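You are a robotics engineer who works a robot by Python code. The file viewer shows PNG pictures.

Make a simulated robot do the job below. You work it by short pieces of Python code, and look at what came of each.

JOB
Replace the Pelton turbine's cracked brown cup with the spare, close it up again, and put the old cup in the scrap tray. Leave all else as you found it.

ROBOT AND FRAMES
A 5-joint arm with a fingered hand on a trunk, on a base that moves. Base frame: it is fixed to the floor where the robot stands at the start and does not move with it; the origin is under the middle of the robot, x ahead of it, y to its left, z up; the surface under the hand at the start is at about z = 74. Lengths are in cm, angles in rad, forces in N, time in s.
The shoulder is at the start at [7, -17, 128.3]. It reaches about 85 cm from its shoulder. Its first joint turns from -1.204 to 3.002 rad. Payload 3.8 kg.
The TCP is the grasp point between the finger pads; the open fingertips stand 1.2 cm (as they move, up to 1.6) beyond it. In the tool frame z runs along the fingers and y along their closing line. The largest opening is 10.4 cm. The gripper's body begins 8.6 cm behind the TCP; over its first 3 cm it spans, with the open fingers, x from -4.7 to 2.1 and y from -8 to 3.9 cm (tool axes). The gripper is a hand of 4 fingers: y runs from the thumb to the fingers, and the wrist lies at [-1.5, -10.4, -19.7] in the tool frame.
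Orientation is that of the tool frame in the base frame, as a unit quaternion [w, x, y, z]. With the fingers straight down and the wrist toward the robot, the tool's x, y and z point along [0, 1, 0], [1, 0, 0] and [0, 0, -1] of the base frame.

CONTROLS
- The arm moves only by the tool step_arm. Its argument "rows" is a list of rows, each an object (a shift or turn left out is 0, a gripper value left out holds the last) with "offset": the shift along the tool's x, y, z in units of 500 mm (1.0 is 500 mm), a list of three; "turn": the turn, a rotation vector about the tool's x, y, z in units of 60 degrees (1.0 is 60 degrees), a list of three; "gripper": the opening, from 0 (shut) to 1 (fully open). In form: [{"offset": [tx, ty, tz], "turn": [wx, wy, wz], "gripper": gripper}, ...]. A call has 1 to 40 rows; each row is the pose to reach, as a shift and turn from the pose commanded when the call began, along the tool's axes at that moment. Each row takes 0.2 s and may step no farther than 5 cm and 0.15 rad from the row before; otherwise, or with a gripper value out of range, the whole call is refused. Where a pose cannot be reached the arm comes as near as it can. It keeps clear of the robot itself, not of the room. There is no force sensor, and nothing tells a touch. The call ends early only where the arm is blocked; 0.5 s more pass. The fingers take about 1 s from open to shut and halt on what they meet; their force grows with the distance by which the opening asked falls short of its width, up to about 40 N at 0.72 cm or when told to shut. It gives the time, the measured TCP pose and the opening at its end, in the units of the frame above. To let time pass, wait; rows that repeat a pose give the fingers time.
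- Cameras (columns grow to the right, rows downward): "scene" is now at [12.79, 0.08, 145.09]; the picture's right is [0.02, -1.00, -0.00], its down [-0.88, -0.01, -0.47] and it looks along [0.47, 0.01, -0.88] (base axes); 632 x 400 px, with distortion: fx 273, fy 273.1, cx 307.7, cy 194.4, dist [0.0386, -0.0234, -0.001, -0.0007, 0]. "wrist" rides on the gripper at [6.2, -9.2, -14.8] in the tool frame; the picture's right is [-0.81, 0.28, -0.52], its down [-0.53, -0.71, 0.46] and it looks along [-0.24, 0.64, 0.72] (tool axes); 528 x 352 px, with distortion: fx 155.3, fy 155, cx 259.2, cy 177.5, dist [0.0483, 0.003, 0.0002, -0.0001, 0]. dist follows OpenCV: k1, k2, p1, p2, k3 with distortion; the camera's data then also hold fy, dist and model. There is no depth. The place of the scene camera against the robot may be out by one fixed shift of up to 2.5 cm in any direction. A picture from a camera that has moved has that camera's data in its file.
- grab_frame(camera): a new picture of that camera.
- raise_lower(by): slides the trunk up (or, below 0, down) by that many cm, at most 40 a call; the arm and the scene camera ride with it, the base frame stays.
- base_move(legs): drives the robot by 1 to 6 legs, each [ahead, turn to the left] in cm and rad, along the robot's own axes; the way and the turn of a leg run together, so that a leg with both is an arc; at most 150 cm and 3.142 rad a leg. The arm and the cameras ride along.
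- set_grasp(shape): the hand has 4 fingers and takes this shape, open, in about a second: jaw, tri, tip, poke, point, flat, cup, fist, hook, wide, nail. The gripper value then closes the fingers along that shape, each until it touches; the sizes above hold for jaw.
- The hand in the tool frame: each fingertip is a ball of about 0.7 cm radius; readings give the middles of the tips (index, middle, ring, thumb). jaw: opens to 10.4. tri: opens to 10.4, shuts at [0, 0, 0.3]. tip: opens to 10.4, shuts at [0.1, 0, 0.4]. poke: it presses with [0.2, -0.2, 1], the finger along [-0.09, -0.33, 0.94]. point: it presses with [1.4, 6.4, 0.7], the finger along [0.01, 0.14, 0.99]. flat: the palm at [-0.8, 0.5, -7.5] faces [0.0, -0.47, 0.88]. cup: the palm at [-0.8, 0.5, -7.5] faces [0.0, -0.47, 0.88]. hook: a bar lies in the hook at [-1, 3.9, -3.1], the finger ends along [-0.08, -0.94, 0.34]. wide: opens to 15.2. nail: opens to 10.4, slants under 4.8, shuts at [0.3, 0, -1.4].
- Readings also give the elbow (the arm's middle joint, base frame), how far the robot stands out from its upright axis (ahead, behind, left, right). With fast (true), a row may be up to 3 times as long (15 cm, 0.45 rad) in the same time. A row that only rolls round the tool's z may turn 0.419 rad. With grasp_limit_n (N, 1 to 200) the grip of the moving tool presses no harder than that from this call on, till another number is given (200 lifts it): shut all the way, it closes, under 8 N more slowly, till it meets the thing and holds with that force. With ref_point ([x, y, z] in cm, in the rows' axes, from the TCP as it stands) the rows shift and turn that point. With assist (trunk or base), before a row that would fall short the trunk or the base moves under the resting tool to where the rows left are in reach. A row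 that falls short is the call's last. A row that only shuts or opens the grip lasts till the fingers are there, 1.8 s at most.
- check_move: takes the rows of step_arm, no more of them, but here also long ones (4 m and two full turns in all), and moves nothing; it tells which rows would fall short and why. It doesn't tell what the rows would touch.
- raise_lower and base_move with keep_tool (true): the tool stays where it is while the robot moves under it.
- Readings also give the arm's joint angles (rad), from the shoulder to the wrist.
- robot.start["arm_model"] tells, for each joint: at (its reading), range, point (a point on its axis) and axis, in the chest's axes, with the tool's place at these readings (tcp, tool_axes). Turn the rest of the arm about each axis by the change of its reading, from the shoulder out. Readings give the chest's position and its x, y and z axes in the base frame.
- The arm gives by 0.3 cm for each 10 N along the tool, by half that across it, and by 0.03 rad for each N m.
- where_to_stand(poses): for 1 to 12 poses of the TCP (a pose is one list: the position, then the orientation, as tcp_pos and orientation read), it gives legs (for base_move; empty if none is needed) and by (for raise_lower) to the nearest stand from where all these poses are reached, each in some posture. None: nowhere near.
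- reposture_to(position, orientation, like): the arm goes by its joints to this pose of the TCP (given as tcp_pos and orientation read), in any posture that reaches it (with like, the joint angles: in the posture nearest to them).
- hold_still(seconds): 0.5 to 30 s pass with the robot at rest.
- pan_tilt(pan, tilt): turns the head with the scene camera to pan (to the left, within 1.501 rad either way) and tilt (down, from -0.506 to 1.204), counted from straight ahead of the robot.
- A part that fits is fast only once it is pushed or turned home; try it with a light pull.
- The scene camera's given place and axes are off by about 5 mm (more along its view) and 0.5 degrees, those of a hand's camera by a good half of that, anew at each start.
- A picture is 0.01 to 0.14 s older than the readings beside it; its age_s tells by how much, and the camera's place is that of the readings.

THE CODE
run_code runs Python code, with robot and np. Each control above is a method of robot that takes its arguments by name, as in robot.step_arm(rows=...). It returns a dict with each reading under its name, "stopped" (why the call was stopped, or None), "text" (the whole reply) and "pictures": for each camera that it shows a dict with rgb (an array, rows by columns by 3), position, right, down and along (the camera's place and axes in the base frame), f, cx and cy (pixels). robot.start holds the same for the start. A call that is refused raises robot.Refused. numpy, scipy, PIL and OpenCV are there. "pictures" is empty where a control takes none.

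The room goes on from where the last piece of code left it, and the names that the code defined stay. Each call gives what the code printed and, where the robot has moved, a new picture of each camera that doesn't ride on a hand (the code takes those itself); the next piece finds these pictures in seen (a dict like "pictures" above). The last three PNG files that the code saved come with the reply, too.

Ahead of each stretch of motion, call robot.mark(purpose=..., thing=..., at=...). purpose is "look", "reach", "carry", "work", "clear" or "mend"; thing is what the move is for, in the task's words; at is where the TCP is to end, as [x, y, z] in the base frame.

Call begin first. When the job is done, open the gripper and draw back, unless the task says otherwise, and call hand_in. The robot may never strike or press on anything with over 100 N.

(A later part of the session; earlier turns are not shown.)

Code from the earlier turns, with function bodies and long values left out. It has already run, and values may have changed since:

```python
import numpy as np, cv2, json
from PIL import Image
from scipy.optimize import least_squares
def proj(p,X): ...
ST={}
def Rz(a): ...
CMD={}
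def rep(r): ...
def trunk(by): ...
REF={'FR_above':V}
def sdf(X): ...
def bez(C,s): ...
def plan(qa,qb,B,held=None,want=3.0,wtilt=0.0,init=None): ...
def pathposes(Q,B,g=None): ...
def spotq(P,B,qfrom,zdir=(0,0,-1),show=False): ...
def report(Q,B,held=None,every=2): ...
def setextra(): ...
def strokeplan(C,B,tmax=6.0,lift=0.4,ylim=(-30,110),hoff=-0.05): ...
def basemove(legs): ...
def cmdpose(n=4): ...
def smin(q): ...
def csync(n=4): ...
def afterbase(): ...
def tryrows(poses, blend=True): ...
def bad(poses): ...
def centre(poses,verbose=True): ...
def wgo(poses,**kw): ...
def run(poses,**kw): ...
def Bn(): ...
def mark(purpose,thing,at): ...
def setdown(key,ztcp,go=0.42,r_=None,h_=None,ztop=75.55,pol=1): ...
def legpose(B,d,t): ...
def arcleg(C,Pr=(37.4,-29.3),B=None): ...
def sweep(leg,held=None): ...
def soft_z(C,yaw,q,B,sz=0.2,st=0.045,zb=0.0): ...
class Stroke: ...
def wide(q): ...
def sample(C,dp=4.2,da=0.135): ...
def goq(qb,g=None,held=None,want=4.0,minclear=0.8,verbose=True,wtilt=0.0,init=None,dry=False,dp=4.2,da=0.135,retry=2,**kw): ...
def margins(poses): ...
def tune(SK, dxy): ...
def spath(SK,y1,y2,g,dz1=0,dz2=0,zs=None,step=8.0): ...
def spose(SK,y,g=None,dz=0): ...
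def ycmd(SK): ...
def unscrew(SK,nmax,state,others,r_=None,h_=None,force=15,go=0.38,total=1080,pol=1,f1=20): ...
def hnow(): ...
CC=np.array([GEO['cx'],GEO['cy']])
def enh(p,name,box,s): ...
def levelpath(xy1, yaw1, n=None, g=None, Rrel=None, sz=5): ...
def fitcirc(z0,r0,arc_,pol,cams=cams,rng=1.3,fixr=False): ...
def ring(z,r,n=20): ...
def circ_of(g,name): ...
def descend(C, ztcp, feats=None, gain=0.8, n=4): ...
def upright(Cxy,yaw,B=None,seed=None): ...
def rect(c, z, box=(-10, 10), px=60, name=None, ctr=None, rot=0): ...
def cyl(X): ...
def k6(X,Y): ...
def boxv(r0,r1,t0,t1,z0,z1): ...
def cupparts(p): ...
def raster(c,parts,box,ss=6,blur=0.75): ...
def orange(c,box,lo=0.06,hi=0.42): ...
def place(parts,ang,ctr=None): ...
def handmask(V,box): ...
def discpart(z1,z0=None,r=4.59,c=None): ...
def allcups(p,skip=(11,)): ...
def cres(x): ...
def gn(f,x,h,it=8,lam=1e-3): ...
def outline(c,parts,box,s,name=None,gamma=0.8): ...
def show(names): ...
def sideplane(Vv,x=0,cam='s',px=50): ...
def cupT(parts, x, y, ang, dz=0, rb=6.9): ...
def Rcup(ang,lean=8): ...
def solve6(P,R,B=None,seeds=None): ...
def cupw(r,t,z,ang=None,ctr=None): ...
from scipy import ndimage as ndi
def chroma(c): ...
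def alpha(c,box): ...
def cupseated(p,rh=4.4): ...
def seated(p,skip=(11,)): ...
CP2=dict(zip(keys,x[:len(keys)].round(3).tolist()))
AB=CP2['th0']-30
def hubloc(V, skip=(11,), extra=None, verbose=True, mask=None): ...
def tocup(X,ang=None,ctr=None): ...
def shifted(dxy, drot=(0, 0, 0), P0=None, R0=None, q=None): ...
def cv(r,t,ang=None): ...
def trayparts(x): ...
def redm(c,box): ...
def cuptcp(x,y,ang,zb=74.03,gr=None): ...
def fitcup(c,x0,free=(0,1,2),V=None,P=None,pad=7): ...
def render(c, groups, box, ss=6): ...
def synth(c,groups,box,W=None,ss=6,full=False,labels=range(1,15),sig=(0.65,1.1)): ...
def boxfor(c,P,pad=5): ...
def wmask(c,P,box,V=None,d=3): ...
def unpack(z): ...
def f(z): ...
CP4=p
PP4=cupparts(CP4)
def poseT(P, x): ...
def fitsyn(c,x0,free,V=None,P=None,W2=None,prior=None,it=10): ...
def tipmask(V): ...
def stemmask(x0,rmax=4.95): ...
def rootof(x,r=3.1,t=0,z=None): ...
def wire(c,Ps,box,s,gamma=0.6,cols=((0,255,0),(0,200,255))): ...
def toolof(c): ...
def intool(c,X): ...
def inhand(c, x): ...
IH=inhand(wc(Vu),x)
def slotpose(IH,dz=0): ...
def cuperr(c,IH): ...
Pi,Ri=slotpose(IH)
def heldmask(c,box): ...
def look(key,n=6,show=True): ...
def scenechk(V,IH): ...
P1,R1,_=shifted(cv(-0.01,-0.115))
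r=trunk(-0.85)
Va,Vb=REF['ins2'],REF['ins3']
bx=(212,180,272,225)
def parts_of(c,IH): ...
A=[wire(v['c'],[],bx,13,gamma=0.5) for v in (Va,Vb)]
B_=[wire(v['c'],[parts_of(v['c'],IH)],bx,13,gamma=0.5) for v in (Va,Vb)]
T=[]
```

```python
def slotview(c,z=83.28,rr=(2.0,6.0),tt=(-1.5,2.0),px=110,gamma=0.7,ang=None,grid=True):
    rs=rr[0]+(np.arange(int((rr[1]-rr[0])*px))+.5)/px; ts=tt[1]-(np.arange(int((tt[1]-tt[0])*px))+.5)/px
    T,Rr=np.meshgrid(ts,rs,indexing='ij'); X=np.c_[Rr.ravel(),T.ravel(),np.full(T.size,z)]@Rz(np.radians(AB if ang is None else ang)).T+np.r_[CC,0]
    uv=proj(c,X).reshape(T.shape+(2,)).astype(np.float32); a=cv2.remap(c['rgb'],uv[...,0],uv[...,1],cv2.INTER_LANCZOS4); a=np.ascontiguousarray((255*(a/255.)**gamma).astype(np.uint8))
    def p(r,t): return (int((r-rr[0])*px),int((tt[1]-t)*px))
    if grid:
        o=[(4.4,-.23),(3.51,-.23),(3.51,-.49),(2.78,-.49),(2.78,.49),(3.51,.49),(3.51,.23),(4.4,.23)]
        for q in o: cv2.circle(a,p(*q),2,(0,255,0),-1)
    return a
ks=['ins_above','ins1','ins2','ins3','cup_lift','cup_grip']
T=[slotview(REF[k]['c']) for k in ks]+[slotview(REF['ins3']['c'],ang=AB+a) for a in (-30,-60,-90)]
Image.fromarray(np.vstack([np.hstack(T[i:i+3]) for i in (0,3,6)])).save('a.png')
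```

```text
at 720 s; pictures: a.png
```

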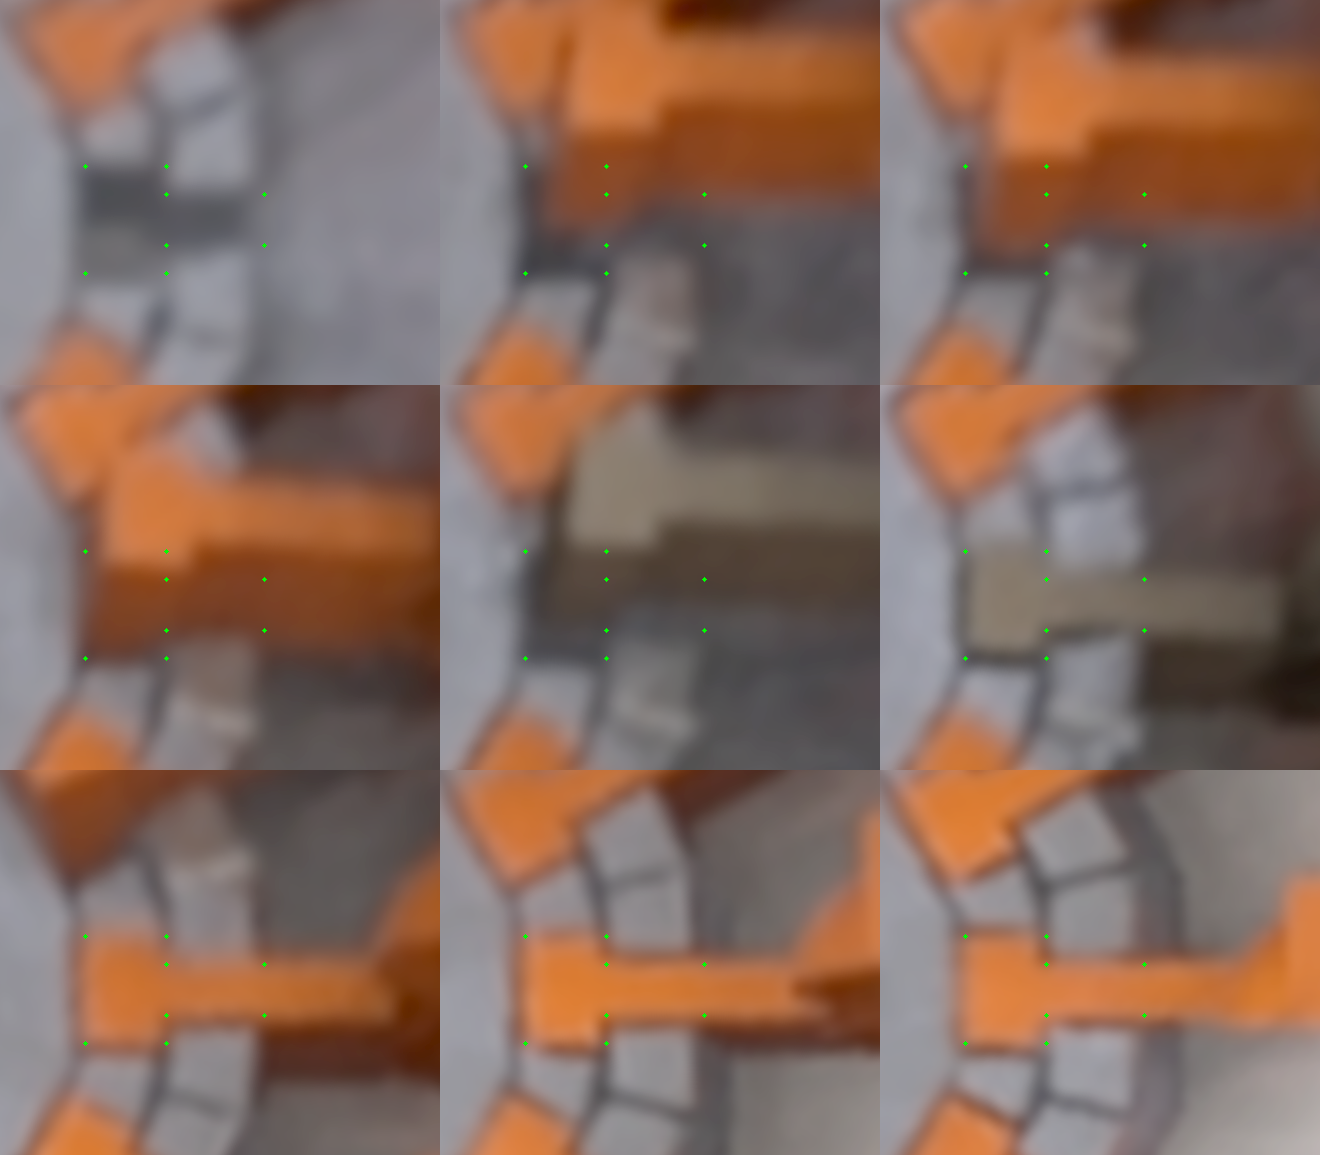

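```python
mark('mend','spare cup',CMD['P']+[0,0,0.7])
r=trunk(0.75); csync(); rep(r)
V,e,er=look('ins4',show=False)
bx=(212,180,272,225); vs=[REF['ins2'],REF['ins3'],V]
Image.fromarray(np.vstack([np.hstack([wire(v['c'],[],bx,9,gamma=0.5) for v in vs]),np.hstack([wire(v['c'],[parts_of(v['c'],IH)],bx,9,gamma=0.5) for v in vs]),np.hstack([slotview(v['c'],rr=(2.0,6.5),px=120) for v in vs])])).save('a.png')
```

```text
t 720.4 P [47.93 -4.68 86.17] yaw 75.6 err [-0.063 -0.053 -0.085] [ 0.001 -0.001 -0.002] q [-0.897  1.82   2.072 -0.346  1.419] h 125.32 g 0.78
ins4 root err [0.034 0.03  1.591] rot [ 0.02 -0.15 -0.29] TCP [ 6.984  0.18  86.198] cmd [ 6.954  0.132 86.218] read [ 6.917  0.028 86.17 ] h 125.32 g 0.78
at 720 s; pictures: scene, a.png
```

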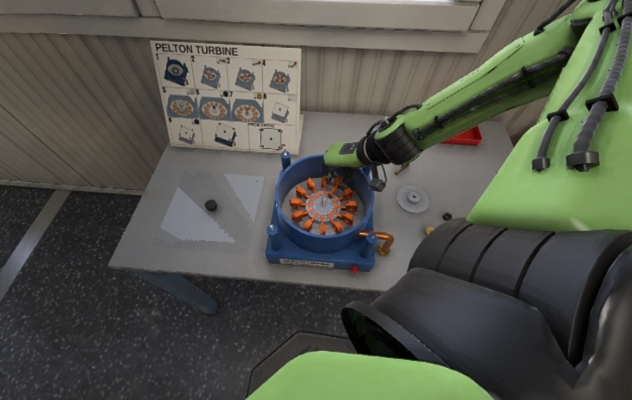

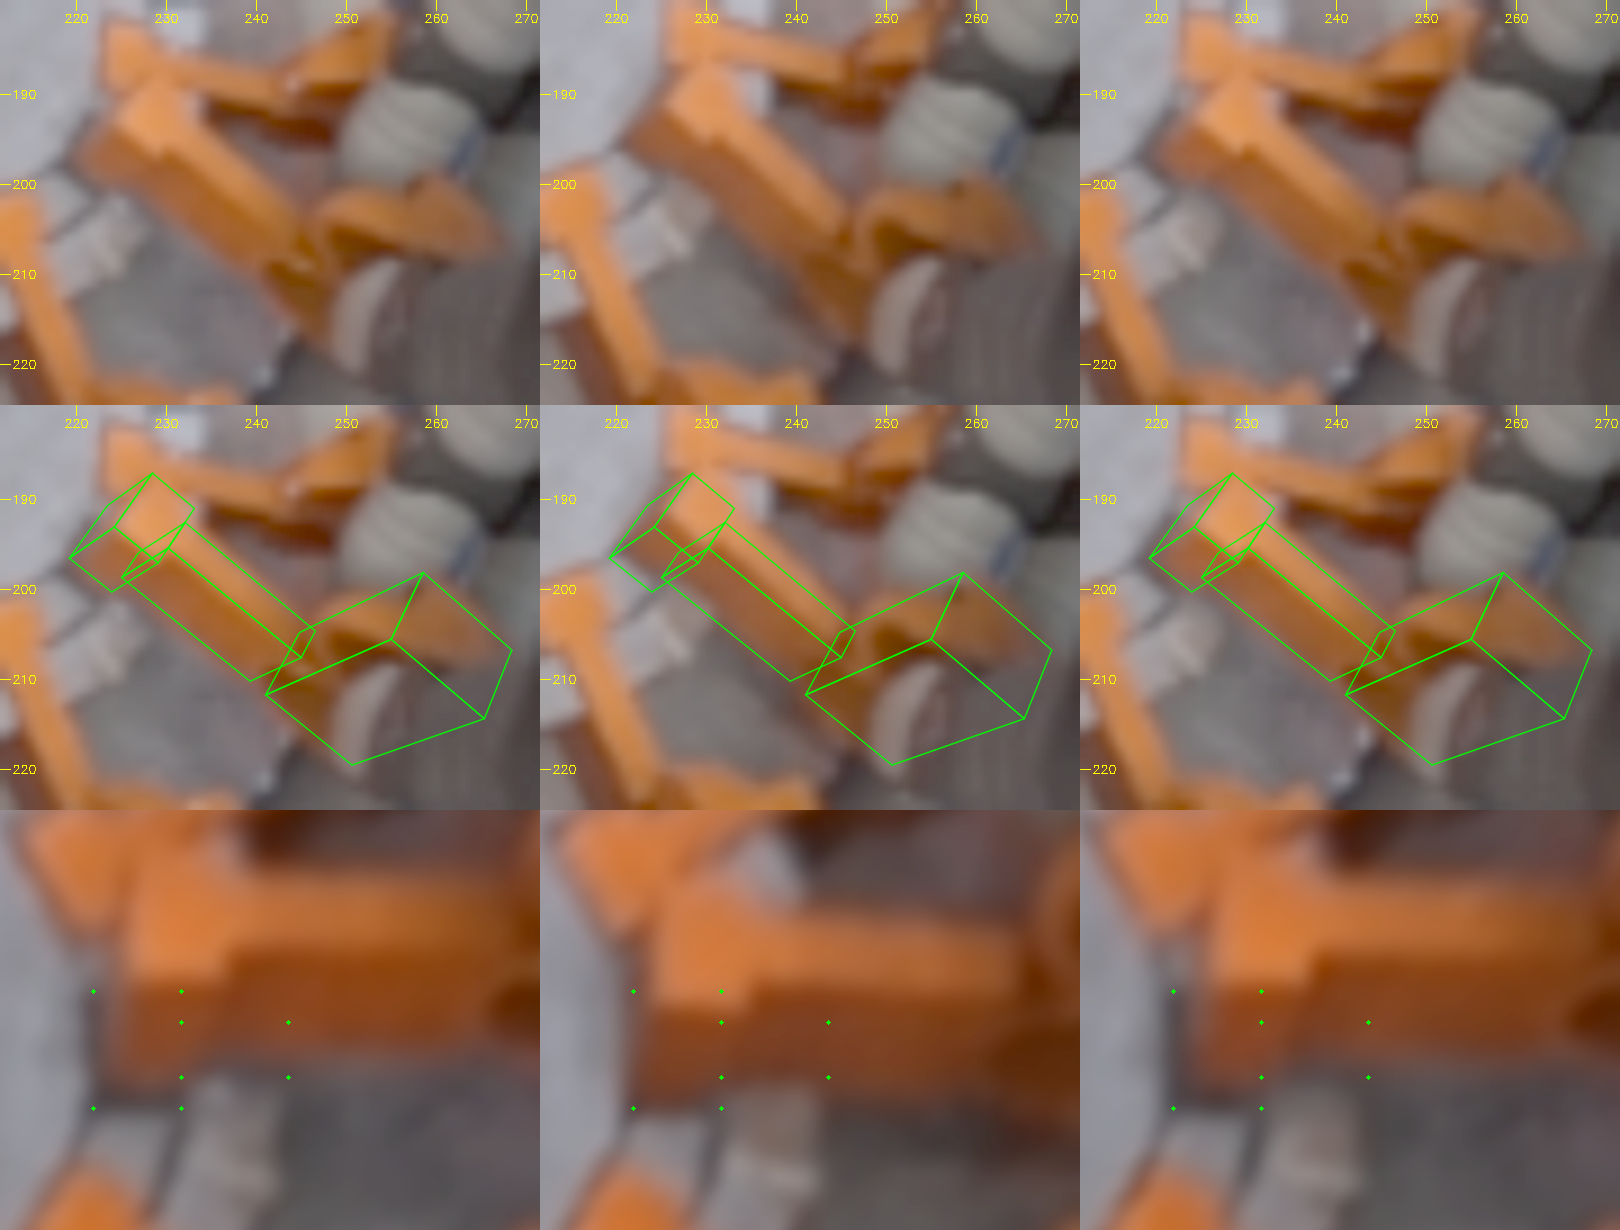

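```python
def feat(c):
    a=c['rgb'].astype(np.float32); return np.stack([a[...,0],a[...,0]-0.5*(a[...,1]+a[...,2])*1.0,a[...,2]],-1)
def track(ca,cb,uv,rad,chs=(0,1),u0=(0,0)):
    A,B_=feat(ca),feat(cb); g=np.arange(-rad,rad+.01,0.5); xx,yy=np.meshgrid(g,g); k=np.hypot(xx,yy)<=rad; xx,yy=xx[k]+uv[0],yy[k]+uv[1]
    a=[ndi.map_coordinates(A[...,ch],[yy,xx],order=3) for ch in chs]
    def f(d):
        out=[]
        for ch,aa in zip(chs,a):
            b=ndi.map_coordinates(B_[...,ch],[yy+d[1],xx+d[0]],order=3); M=np.c_[b,np.ones(len(b))]; out.append(M@np.linalg.lstsq(M,aa,rcond=None)[0]-aa)
        return np.concatenate(out)
    return least_squares(f,np.array(u0,float)+1e-3,diff_step=None,x_scale=1).x
V4=REF['ins4']; V3=REF['ins3']; V2_=REF['ins2']
P,R=toolof(V4['c']); o=P+R@IH[0]; Rc=R@IH[1]
def cp(r,t,z): return o+Rc@[r,t,z]
k4,_=scenechk(V4,IH)
for cam,ca,pts in (('w',V4['c'],[('root top/side',(3.3,-.35,1.29),3.5),('stem mid',(4.4,-.23,1.29),2.5),('stem end',(5.3,-.23,1.29),3),('bowl',(6.0,-.2,2.2),3.5),('block',(6.3,.5,2.95),3.5)]),('s',k4,[('root',(3.2,0,1.29),3.0),('stem',(4.4,0,1.29),2.5),('block',(6.9,.3,2.95),4)])):
    for nm,p,rad in pts:
        uv=proj(ca,cp(*p))[0]; Jc=np.array([(proj(ca,cp(*(np.array(p)+0.1*np.eye(3)[i])))[0]-uv)*10 for i in range(3)])
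        print(cam,nm,uv.round(1),'ins3',track(V4[cam],V3[cam],uv,rad).round(2),'ins2',track(V4[cam],V2_[cam],uv,rad).round(2),'J r,t,z',Jc.round(1).tolist())
for nm,uv in (('index',(255,197)),('thumb',(251,214))): print(nm,track(V4['w'],V3['w'],uv,5,(0,2)).round(2),track(V4['w'],V2_['w'],uv,5,(0,2)).round(2))
uv=proj(k4,P+R@[1,2,-8])[0]; print('palm in scene',track(V4['s'],V3['s'],uv,10,(0,1)).round(2),track(V4['s'],V2_['s'],uv,10,(0,1)).round(2))
u=proj(k4,cp(4.5,0,1))[0]; x_,y_=int(u[0]),int(u[1]); bb=(x_-13,y_-17,x_+13,y_+11)
Image.fromarray(np.hstack([wire(dict(k4,rgb=v['s']['rgb']),[parts_of(V4['c'],IH)],bb,20,gamma=0.7) for v in (V2_,V3,V4)])).save('a.png')
```

```text
scene: cam shift [ 0.065 -0.269  0.014] held cup off by (r,t) [ 0.102 -0.036]
w root top/side [228.3 195. ] ins3 [0. 0.] ins2 [-0.01  0.03] J r,t,z [[6.7, 5.5], [4.3, -6.3], [4.2, -2.7]]
w stem mid [236.  200.2] ins3 [ 0. -0.] ins2 [-0.01  0.03] J r,t,z [[6.4, 5.3], [3.9, -6.4], [4.4, -2.5]]
w stem end [241.7 204.9] ins3 [0. 0.] ins2 [-0.02  0.  ] J r,t,z [[6.2, 5.2], [3.6, -6.5], [4.6, -2.3]]
w bowl [250.5 206.3] ins3 [ 0.53 -0.32] ins2 [0. 0.] J r,t,z [[6.3, 5.3], [3.4, -6.7], [5.0, -2.3]]
w block [258.5 201.5] ins3 [ 0. -0.] ins2 [ 0.02 -0.  ] J r,t,z [[6.1, 5.3], [3.1, -6.5], [5.3, -2.4]]
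s root [330.2 192.4] ins3 [-0.05 -0.32] ins2 [0.   0.27] J r,t,z [[2.2, -2.8], [-3.4, -1.9], [0.3, -2.2]]
s stem [332.8 189.1] ins3 [-0.16 -0.05] ins2 [0.15 0.03] J r,t,z [[2.1, -2.7], [-3.4, -1.9], [0.3, -2.2]]
s block [337.7 178.1] ins3 [0. 0.] ins2 [-0.01  0.01] J r,t,z [[2.1, -2.7], [-3.4, -1.9], [0.4, -2.4]]
index [ 0.07 -0.  ] [ 0.   -0.01]
thumb [ 0.2  -0.01] [ 0.23 -0.01]
palm in scene [0.06 0.01] [-0.05  0.08]
at 720 s; pictures: a.png
```

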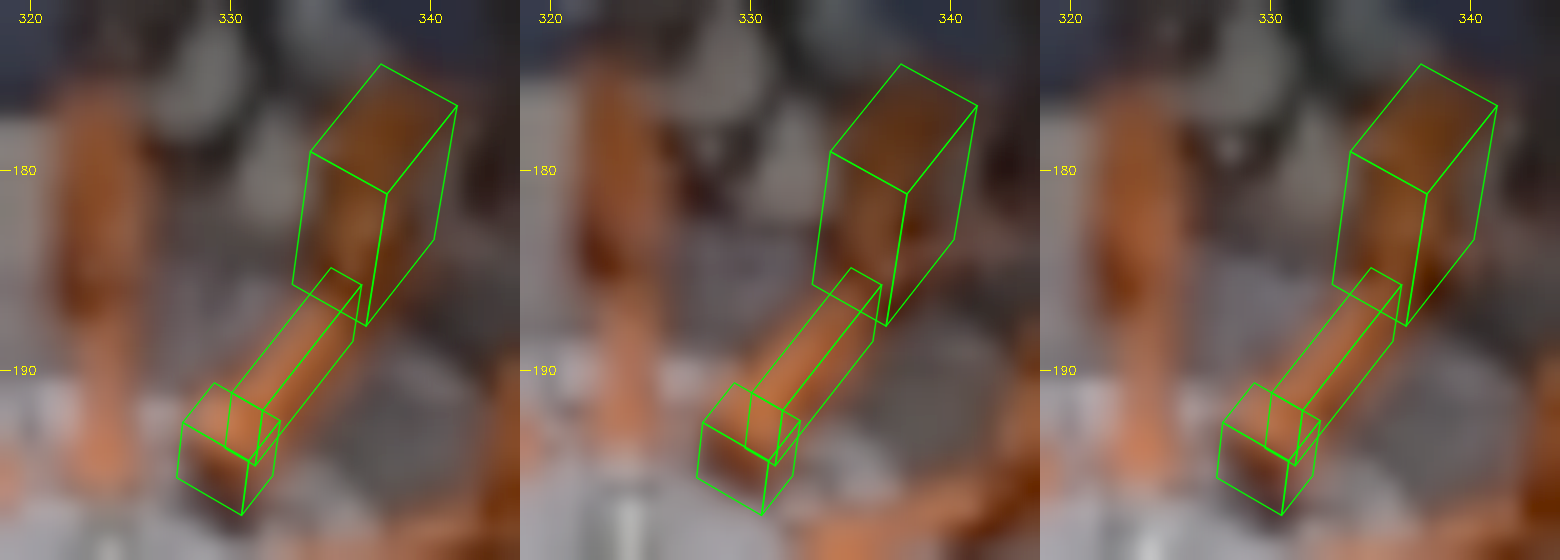

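```python
def track(ca,cb,uv,rad,chs=(0,1),lim=2.2):
    A,B_=feat(ca).astype(float),feat(cb).astype(float); x0,y0=int(uv[0])-20,int(uv[1])-20; A=A[y0:y0+41,x0:x0+41]; B_=B_[y0:y0+41,x0:x0+41]
    g=np.arange(-rad,rad+.01,0.5); xx,yy=np.meshgrid(g,g); k=np.hypot(xx,yy)<=rad; xx,yy=xx[k]+uv[0]-x0,yy[k]+uv[1]-y0
    a=[ndi.map_coordinates(A[...,ch],[yy,xx],order=3) for ch in chs]; Bf=[ndi.spline_filter(B_[...,ch]) for ch in chs]; best=[]
    for dx in np.arange(-lim,lim+.01,0.1):
        for dy in np.arange(-lim,lim+.01,0.1):
            e=0
            for bf,aa in zip(Bf,a):
                b=ndi.map_coordinates(bf,[yy+dy,xx+dx],order=3,prefilter=False); cc_=np.corrcoef(aa,b)[0,1]; e+=aa.var()*(1-max(cc_,0)**2)
            best.append((e,dx,dy))
    return np.array(min(best))[[1,2,0]]
for cam,ca,pts in (('w',V4['c'],[('root top/side',(3.3,-.35,1.29),3.0),('stem mid',(4.4,-.23,1.29),2.5),('stem end',(5.3,-.23,1.29),3),('bowl',(6.0,-.2,2.2),3.5),('block',(6.3,.5,2.95),3.5)]),('s',k4,[('root',(3.2,0,1.29),3.0),('stem',(4.4,0,1.29),2.5),('block',(6.9,.3,2.95),4)])):
    for nm,p,rad in pts:
        uv=proj(ca,cp(*p))[0]; chs=(0,1) if cam=='w' else (1,)
        print(cam,nm,'ins3',track(V4[cam],V3[cam],uv,rad,chs).round(1),'ins2',track(V4[cam],V2_[cam],uv,rad,chs).round(1))
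for nm,uv in (('index',(255,197)),('thumb',(251,214))): print(nm,track(V4['w'],V3['w'],uv,5,(0,2)).round(2),track(V4['w'],V2_['w'],uv,5,(0,2)).round(2))
```

```text
w root top/side ins3 [ 1.3 -1.2 18.8] ins2 [-0.1  0.3  3.5]
w stem mid ins3 [-0.6 -2.2  5.1] ins2 [0.  0.2 2.4]
w stem end ins3 [ 1.  -0.7  6.3] ins2 [-0.6 -0.1  3.1]
w bowl ins3 [ 0.9 -0.3 21.7] ins2 [0.1 0.  3.4]
w block ins3 [ 0.3 -0.1 31.4] ins2 [0.1 0.  2.4]
s root ins3 [-0.2 -0.4  3.8] ins2 [0.  0.3 3. ]
s stem ins3 [-1.4  0.9 15.4] ins2 [0.  0.3 5.2]
s block ins3 [-0.1  0.1  2.3] ins2 [0. 0. 4.]
index [ 0.3   0.   14.64] [ 0.  -0.1  5. ]
thumb [ 0.4  -0.3  12.57] [ 0.3  -0.1   9.64]
at 720 s; pictures: none, as the robot has not moved
```

```python
mark('work','spare cup',Pi)
r=trunk(-0.68); csync(); rep(r)
V,e,er=look('ins5',show=False)
def cmp3(vs):
    bx=(212,180,272,225)
    Image.fromarray(np.vstack([np.hstack([wire(v['c'],[],bx,9,gamma=0.5) for v in vs]),np.hstack([wire(v['c'],[parts_of(v['c'],IH)],bx,9,gamma=0.5) for v in vs]),np.hstack([slotview(v['c'],rr=(2.0,6.5),px=120) for v in vs])])).save('a.png')
def defl(V):
    for nm,p,rad in [('root',(3.3,-.35,1.29),3.0),('stem end',(5.3,-.23,1.29),3),('bowl',(6.0,-.2,2.2),3.5),('block',(6.3,.5,2.95),3.5)]:
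        print(nm,track(V4['w'],V['w'],proj(V4['c'],cp(*p))[0],rad,lim=3.0).round(1),end='; ')
    print('scene root',track(V4['s'],V['s'],proj(k4,cp(3.2,0,1.29))[0],3.0,(1,)).round(1))
cmp3([V4,V3,V]); defl(V)
```

```text
t 721.1 P [48.06 -4.66 85.7 ] yaw 75.7 err [ 0.059 -0.065  0.162] [ 0.    -0.001  0.   ] q [-0.897  1.82   2.072 -0.344  1.417] h 124.70 g 0.78
ins5 root err [-0.     0.005  1.033] rot [ 0.01 -0.14 -0.26] TCP [ 6.95   0.157 85.639] cmd [ 6.949  0.106 85.55 ] read [ 7.032  0.092 85.7  ] h 124.7 g 0.78
root [ 0.6 -0.7 12. ]; stem end [ 0.9 -0.3  7.5]; bowl [ 0.3 -0.2  4.2]; block [ 0.1  0.1 20.4]; scene root [-0.1 -0.1  2.8]
at 721 s; pictures: scene, a.png
```

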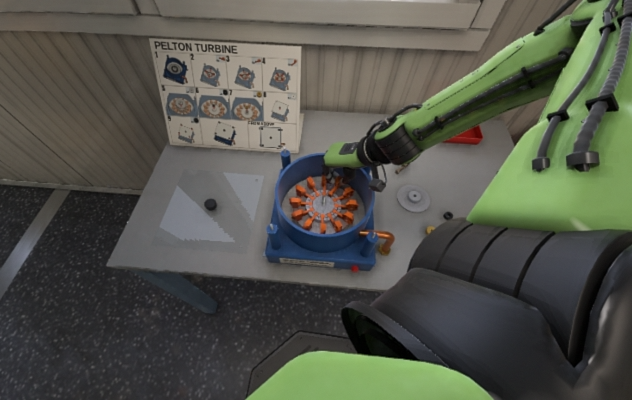

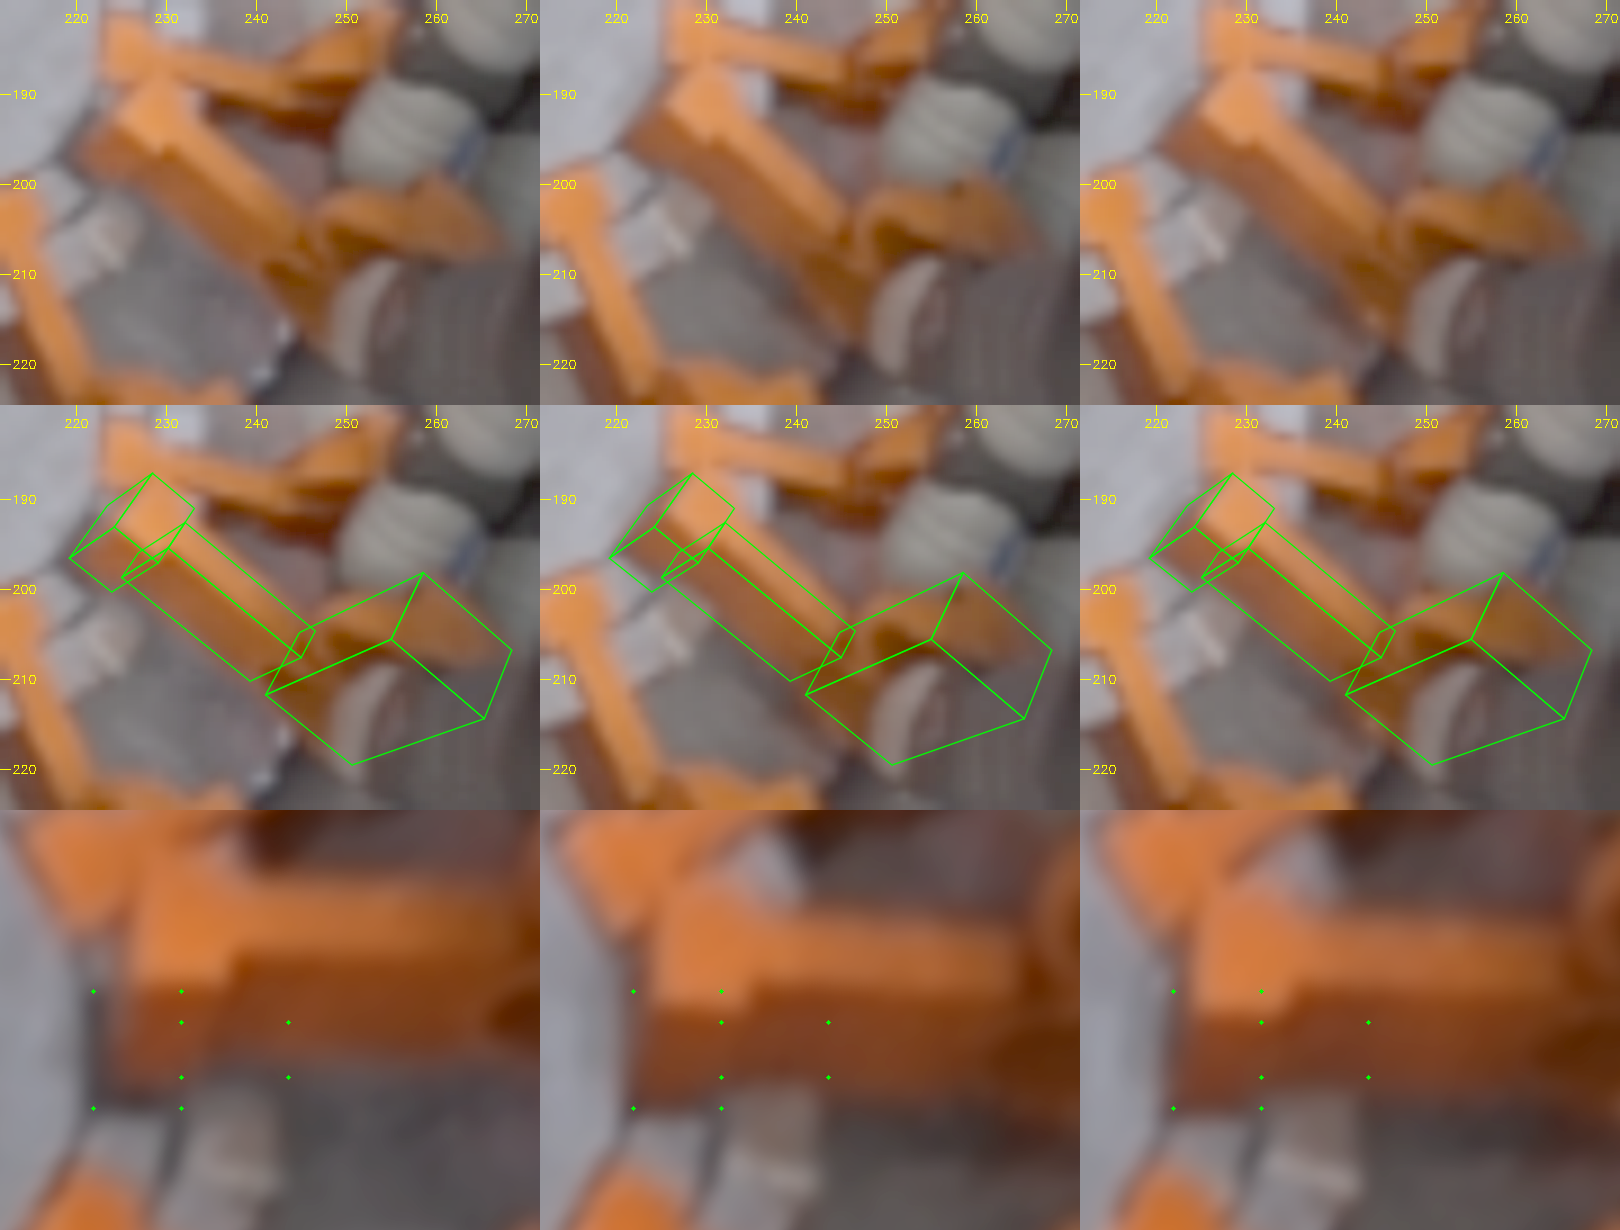

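```python
P1,R1,_=shifted(cv(0.04,0.09)); r=run([(P1,R1)]); rep(r)
V6,e,er=look('ins6',show=False); defl(V6)
cmp3([V4,REF['ins5'],V6])
```

```text
t 721.6 P [48.04 -4.5  85.59] yaw 75.6 err [-0.017  0.047 -0.024] [ 0.001 -0.001 -0.002] q [-0.897  1.824  2.07  -0.342  1.422] h 124.65 g 0.78
ins6 root err [0.022 0.074 1.004] rot [-0.04 -0.08 -0.26] TCP [ 6.975  0.229 85.606] cmd [ 6.989  0.196 85.614] read [ 6.957  0.235 85.59 ] h 124.65 g 0.78
root [ 0.2 -0.2  9.6]; stem end [1.  0.2 7.3]; bowl [ 0.  -0.1  6.4]; block [-0.1  0.1  3.9]; scene root [-0.3 -0.5  5.2]
at 722 s; pictures: scene, a.png
```

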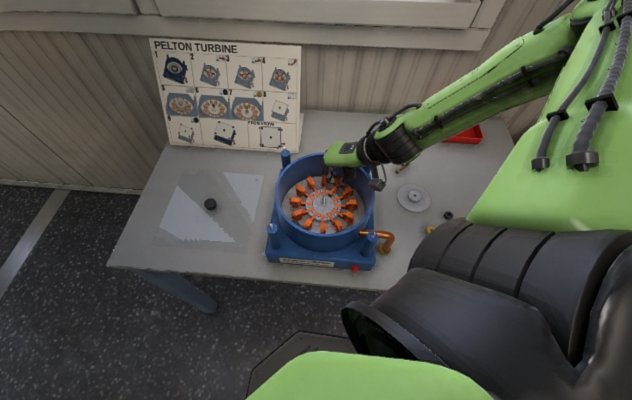

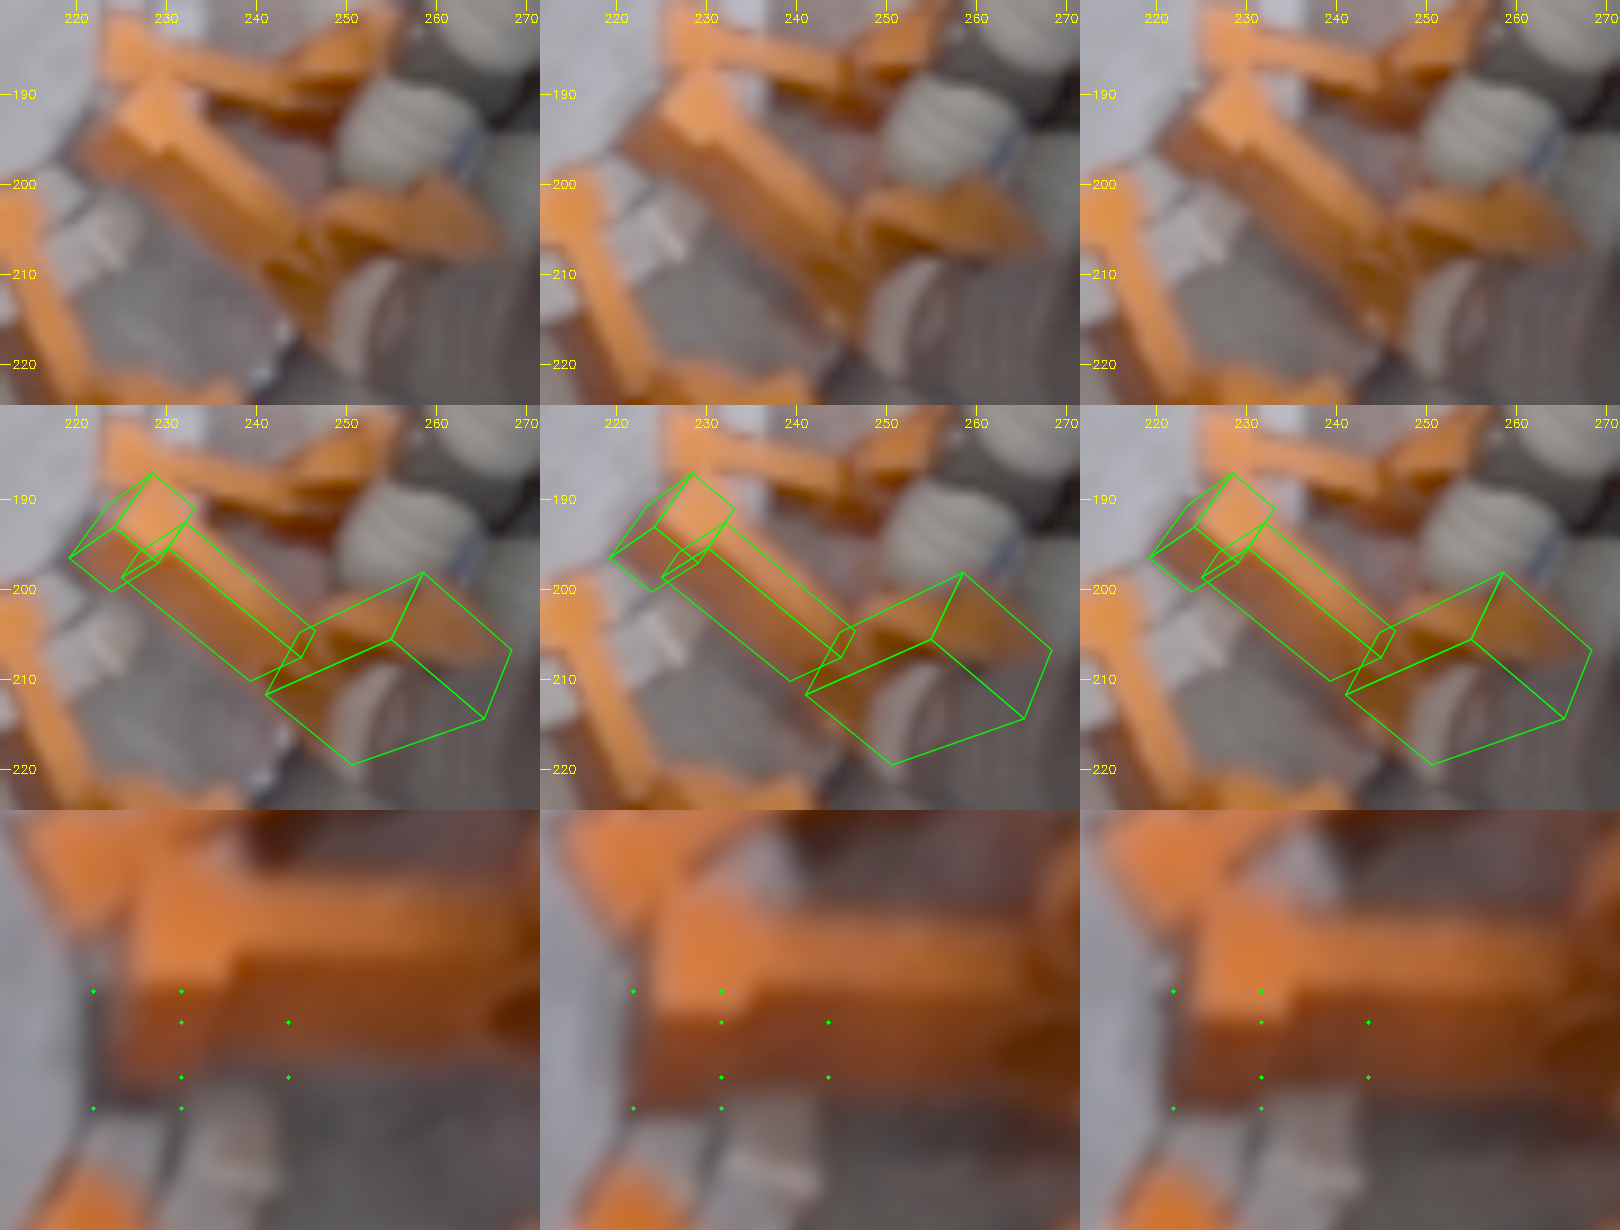

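```python
r=trunk(-0.35); csync(); rep(r)
V7,e,er=look('ins7',show=False); defl(V7)
cmp3([V3,V6,V7])
```

```text
t 722.2 P [48.04 -4.61 85.18] yaw 75.6 err [-0.017 -0.063 -0.084] [ 0.001 -0.001 -0.002] q [-0.897  1.824  2.07  -0.342  1.422] h 124.39 g 0.78
ins7 root err [0.051 0.064 0.708] rot [-0.04 -0.13 -0.29] TCP [ 7.001  0.217 85.314] cmd [ 6.981  0.193 85.264] read [ 6.995  0.132 85.18 ] h 124.39 g 0.78
root [ 0.4 -0.2 12.9]; stem end [1.1 0.1 7.8]; bowl [-0.1 -0.1  5.4]; block [ 0.  -0.1 27. ]; scene root [-0.2 -0.5  8.3]
at 722 s; pictures: scene, a.png
```

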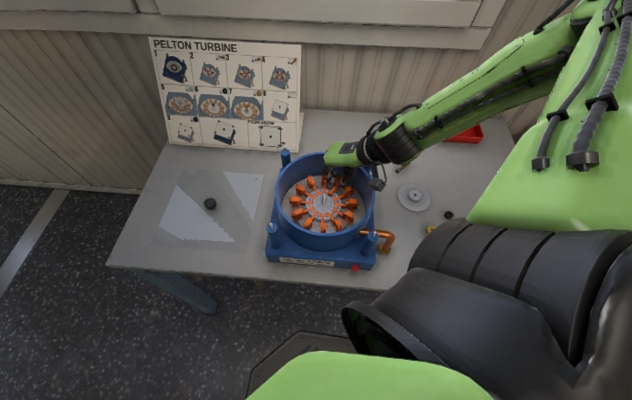

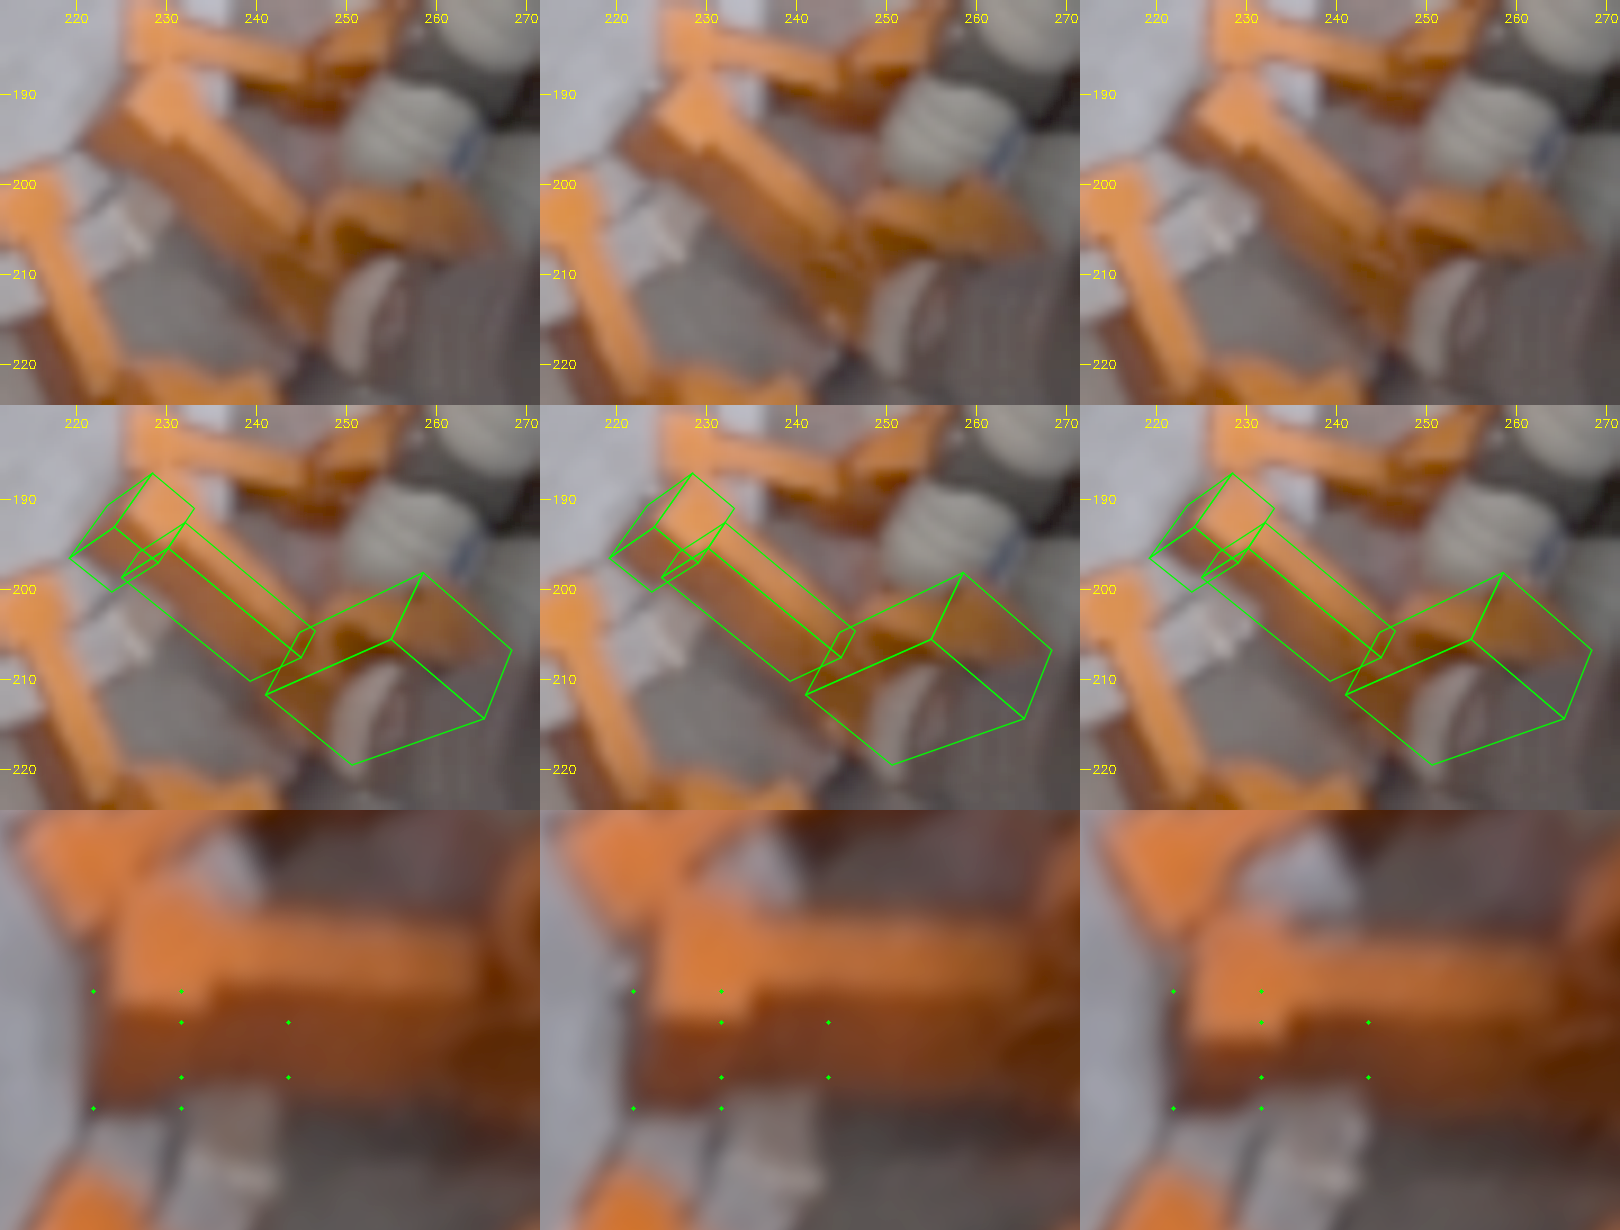

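```python
r=trunk(-1.0); csync(); rep(r)
V8,e,er=look('ins8',show=False); defl(V8)
cmp3([V7,V8,REF['cup_grip']])
outline(V8['c'],seated(CP2,skip=()),(170,140,300,270),8,'b.png',gamma=0.6)
```

```text
t 723.1 P [47.9  -4.4  84.39] yaw 75.6 err [-0.148  0.147  0.126] [ 0.001 -0.001 -0.002] q [-0.895  1.824  2.07  -0.342  1.422] h 123.31 g 0.72
ins8 root err [ 0.014  0.093 -0.22 ] rot [ 0.06 -0.14 -0.33] TCP [ 6.965  0.238 84.387] cmd [ 6.977  0.176 84.263] read [ 6.791  0.279 84.39 ] h 123.31 g 0.72
root [ 0.4  0.2 61. ]; stem end [ 1.5  0.6 13.3]; bowl [ 0.2  0.7 42.6]; block [ 0.2  0.7 13.5]; scene root [ 0.  -0.9 11.2]
at 723 s; pictures: scene, a.png, b.png
```

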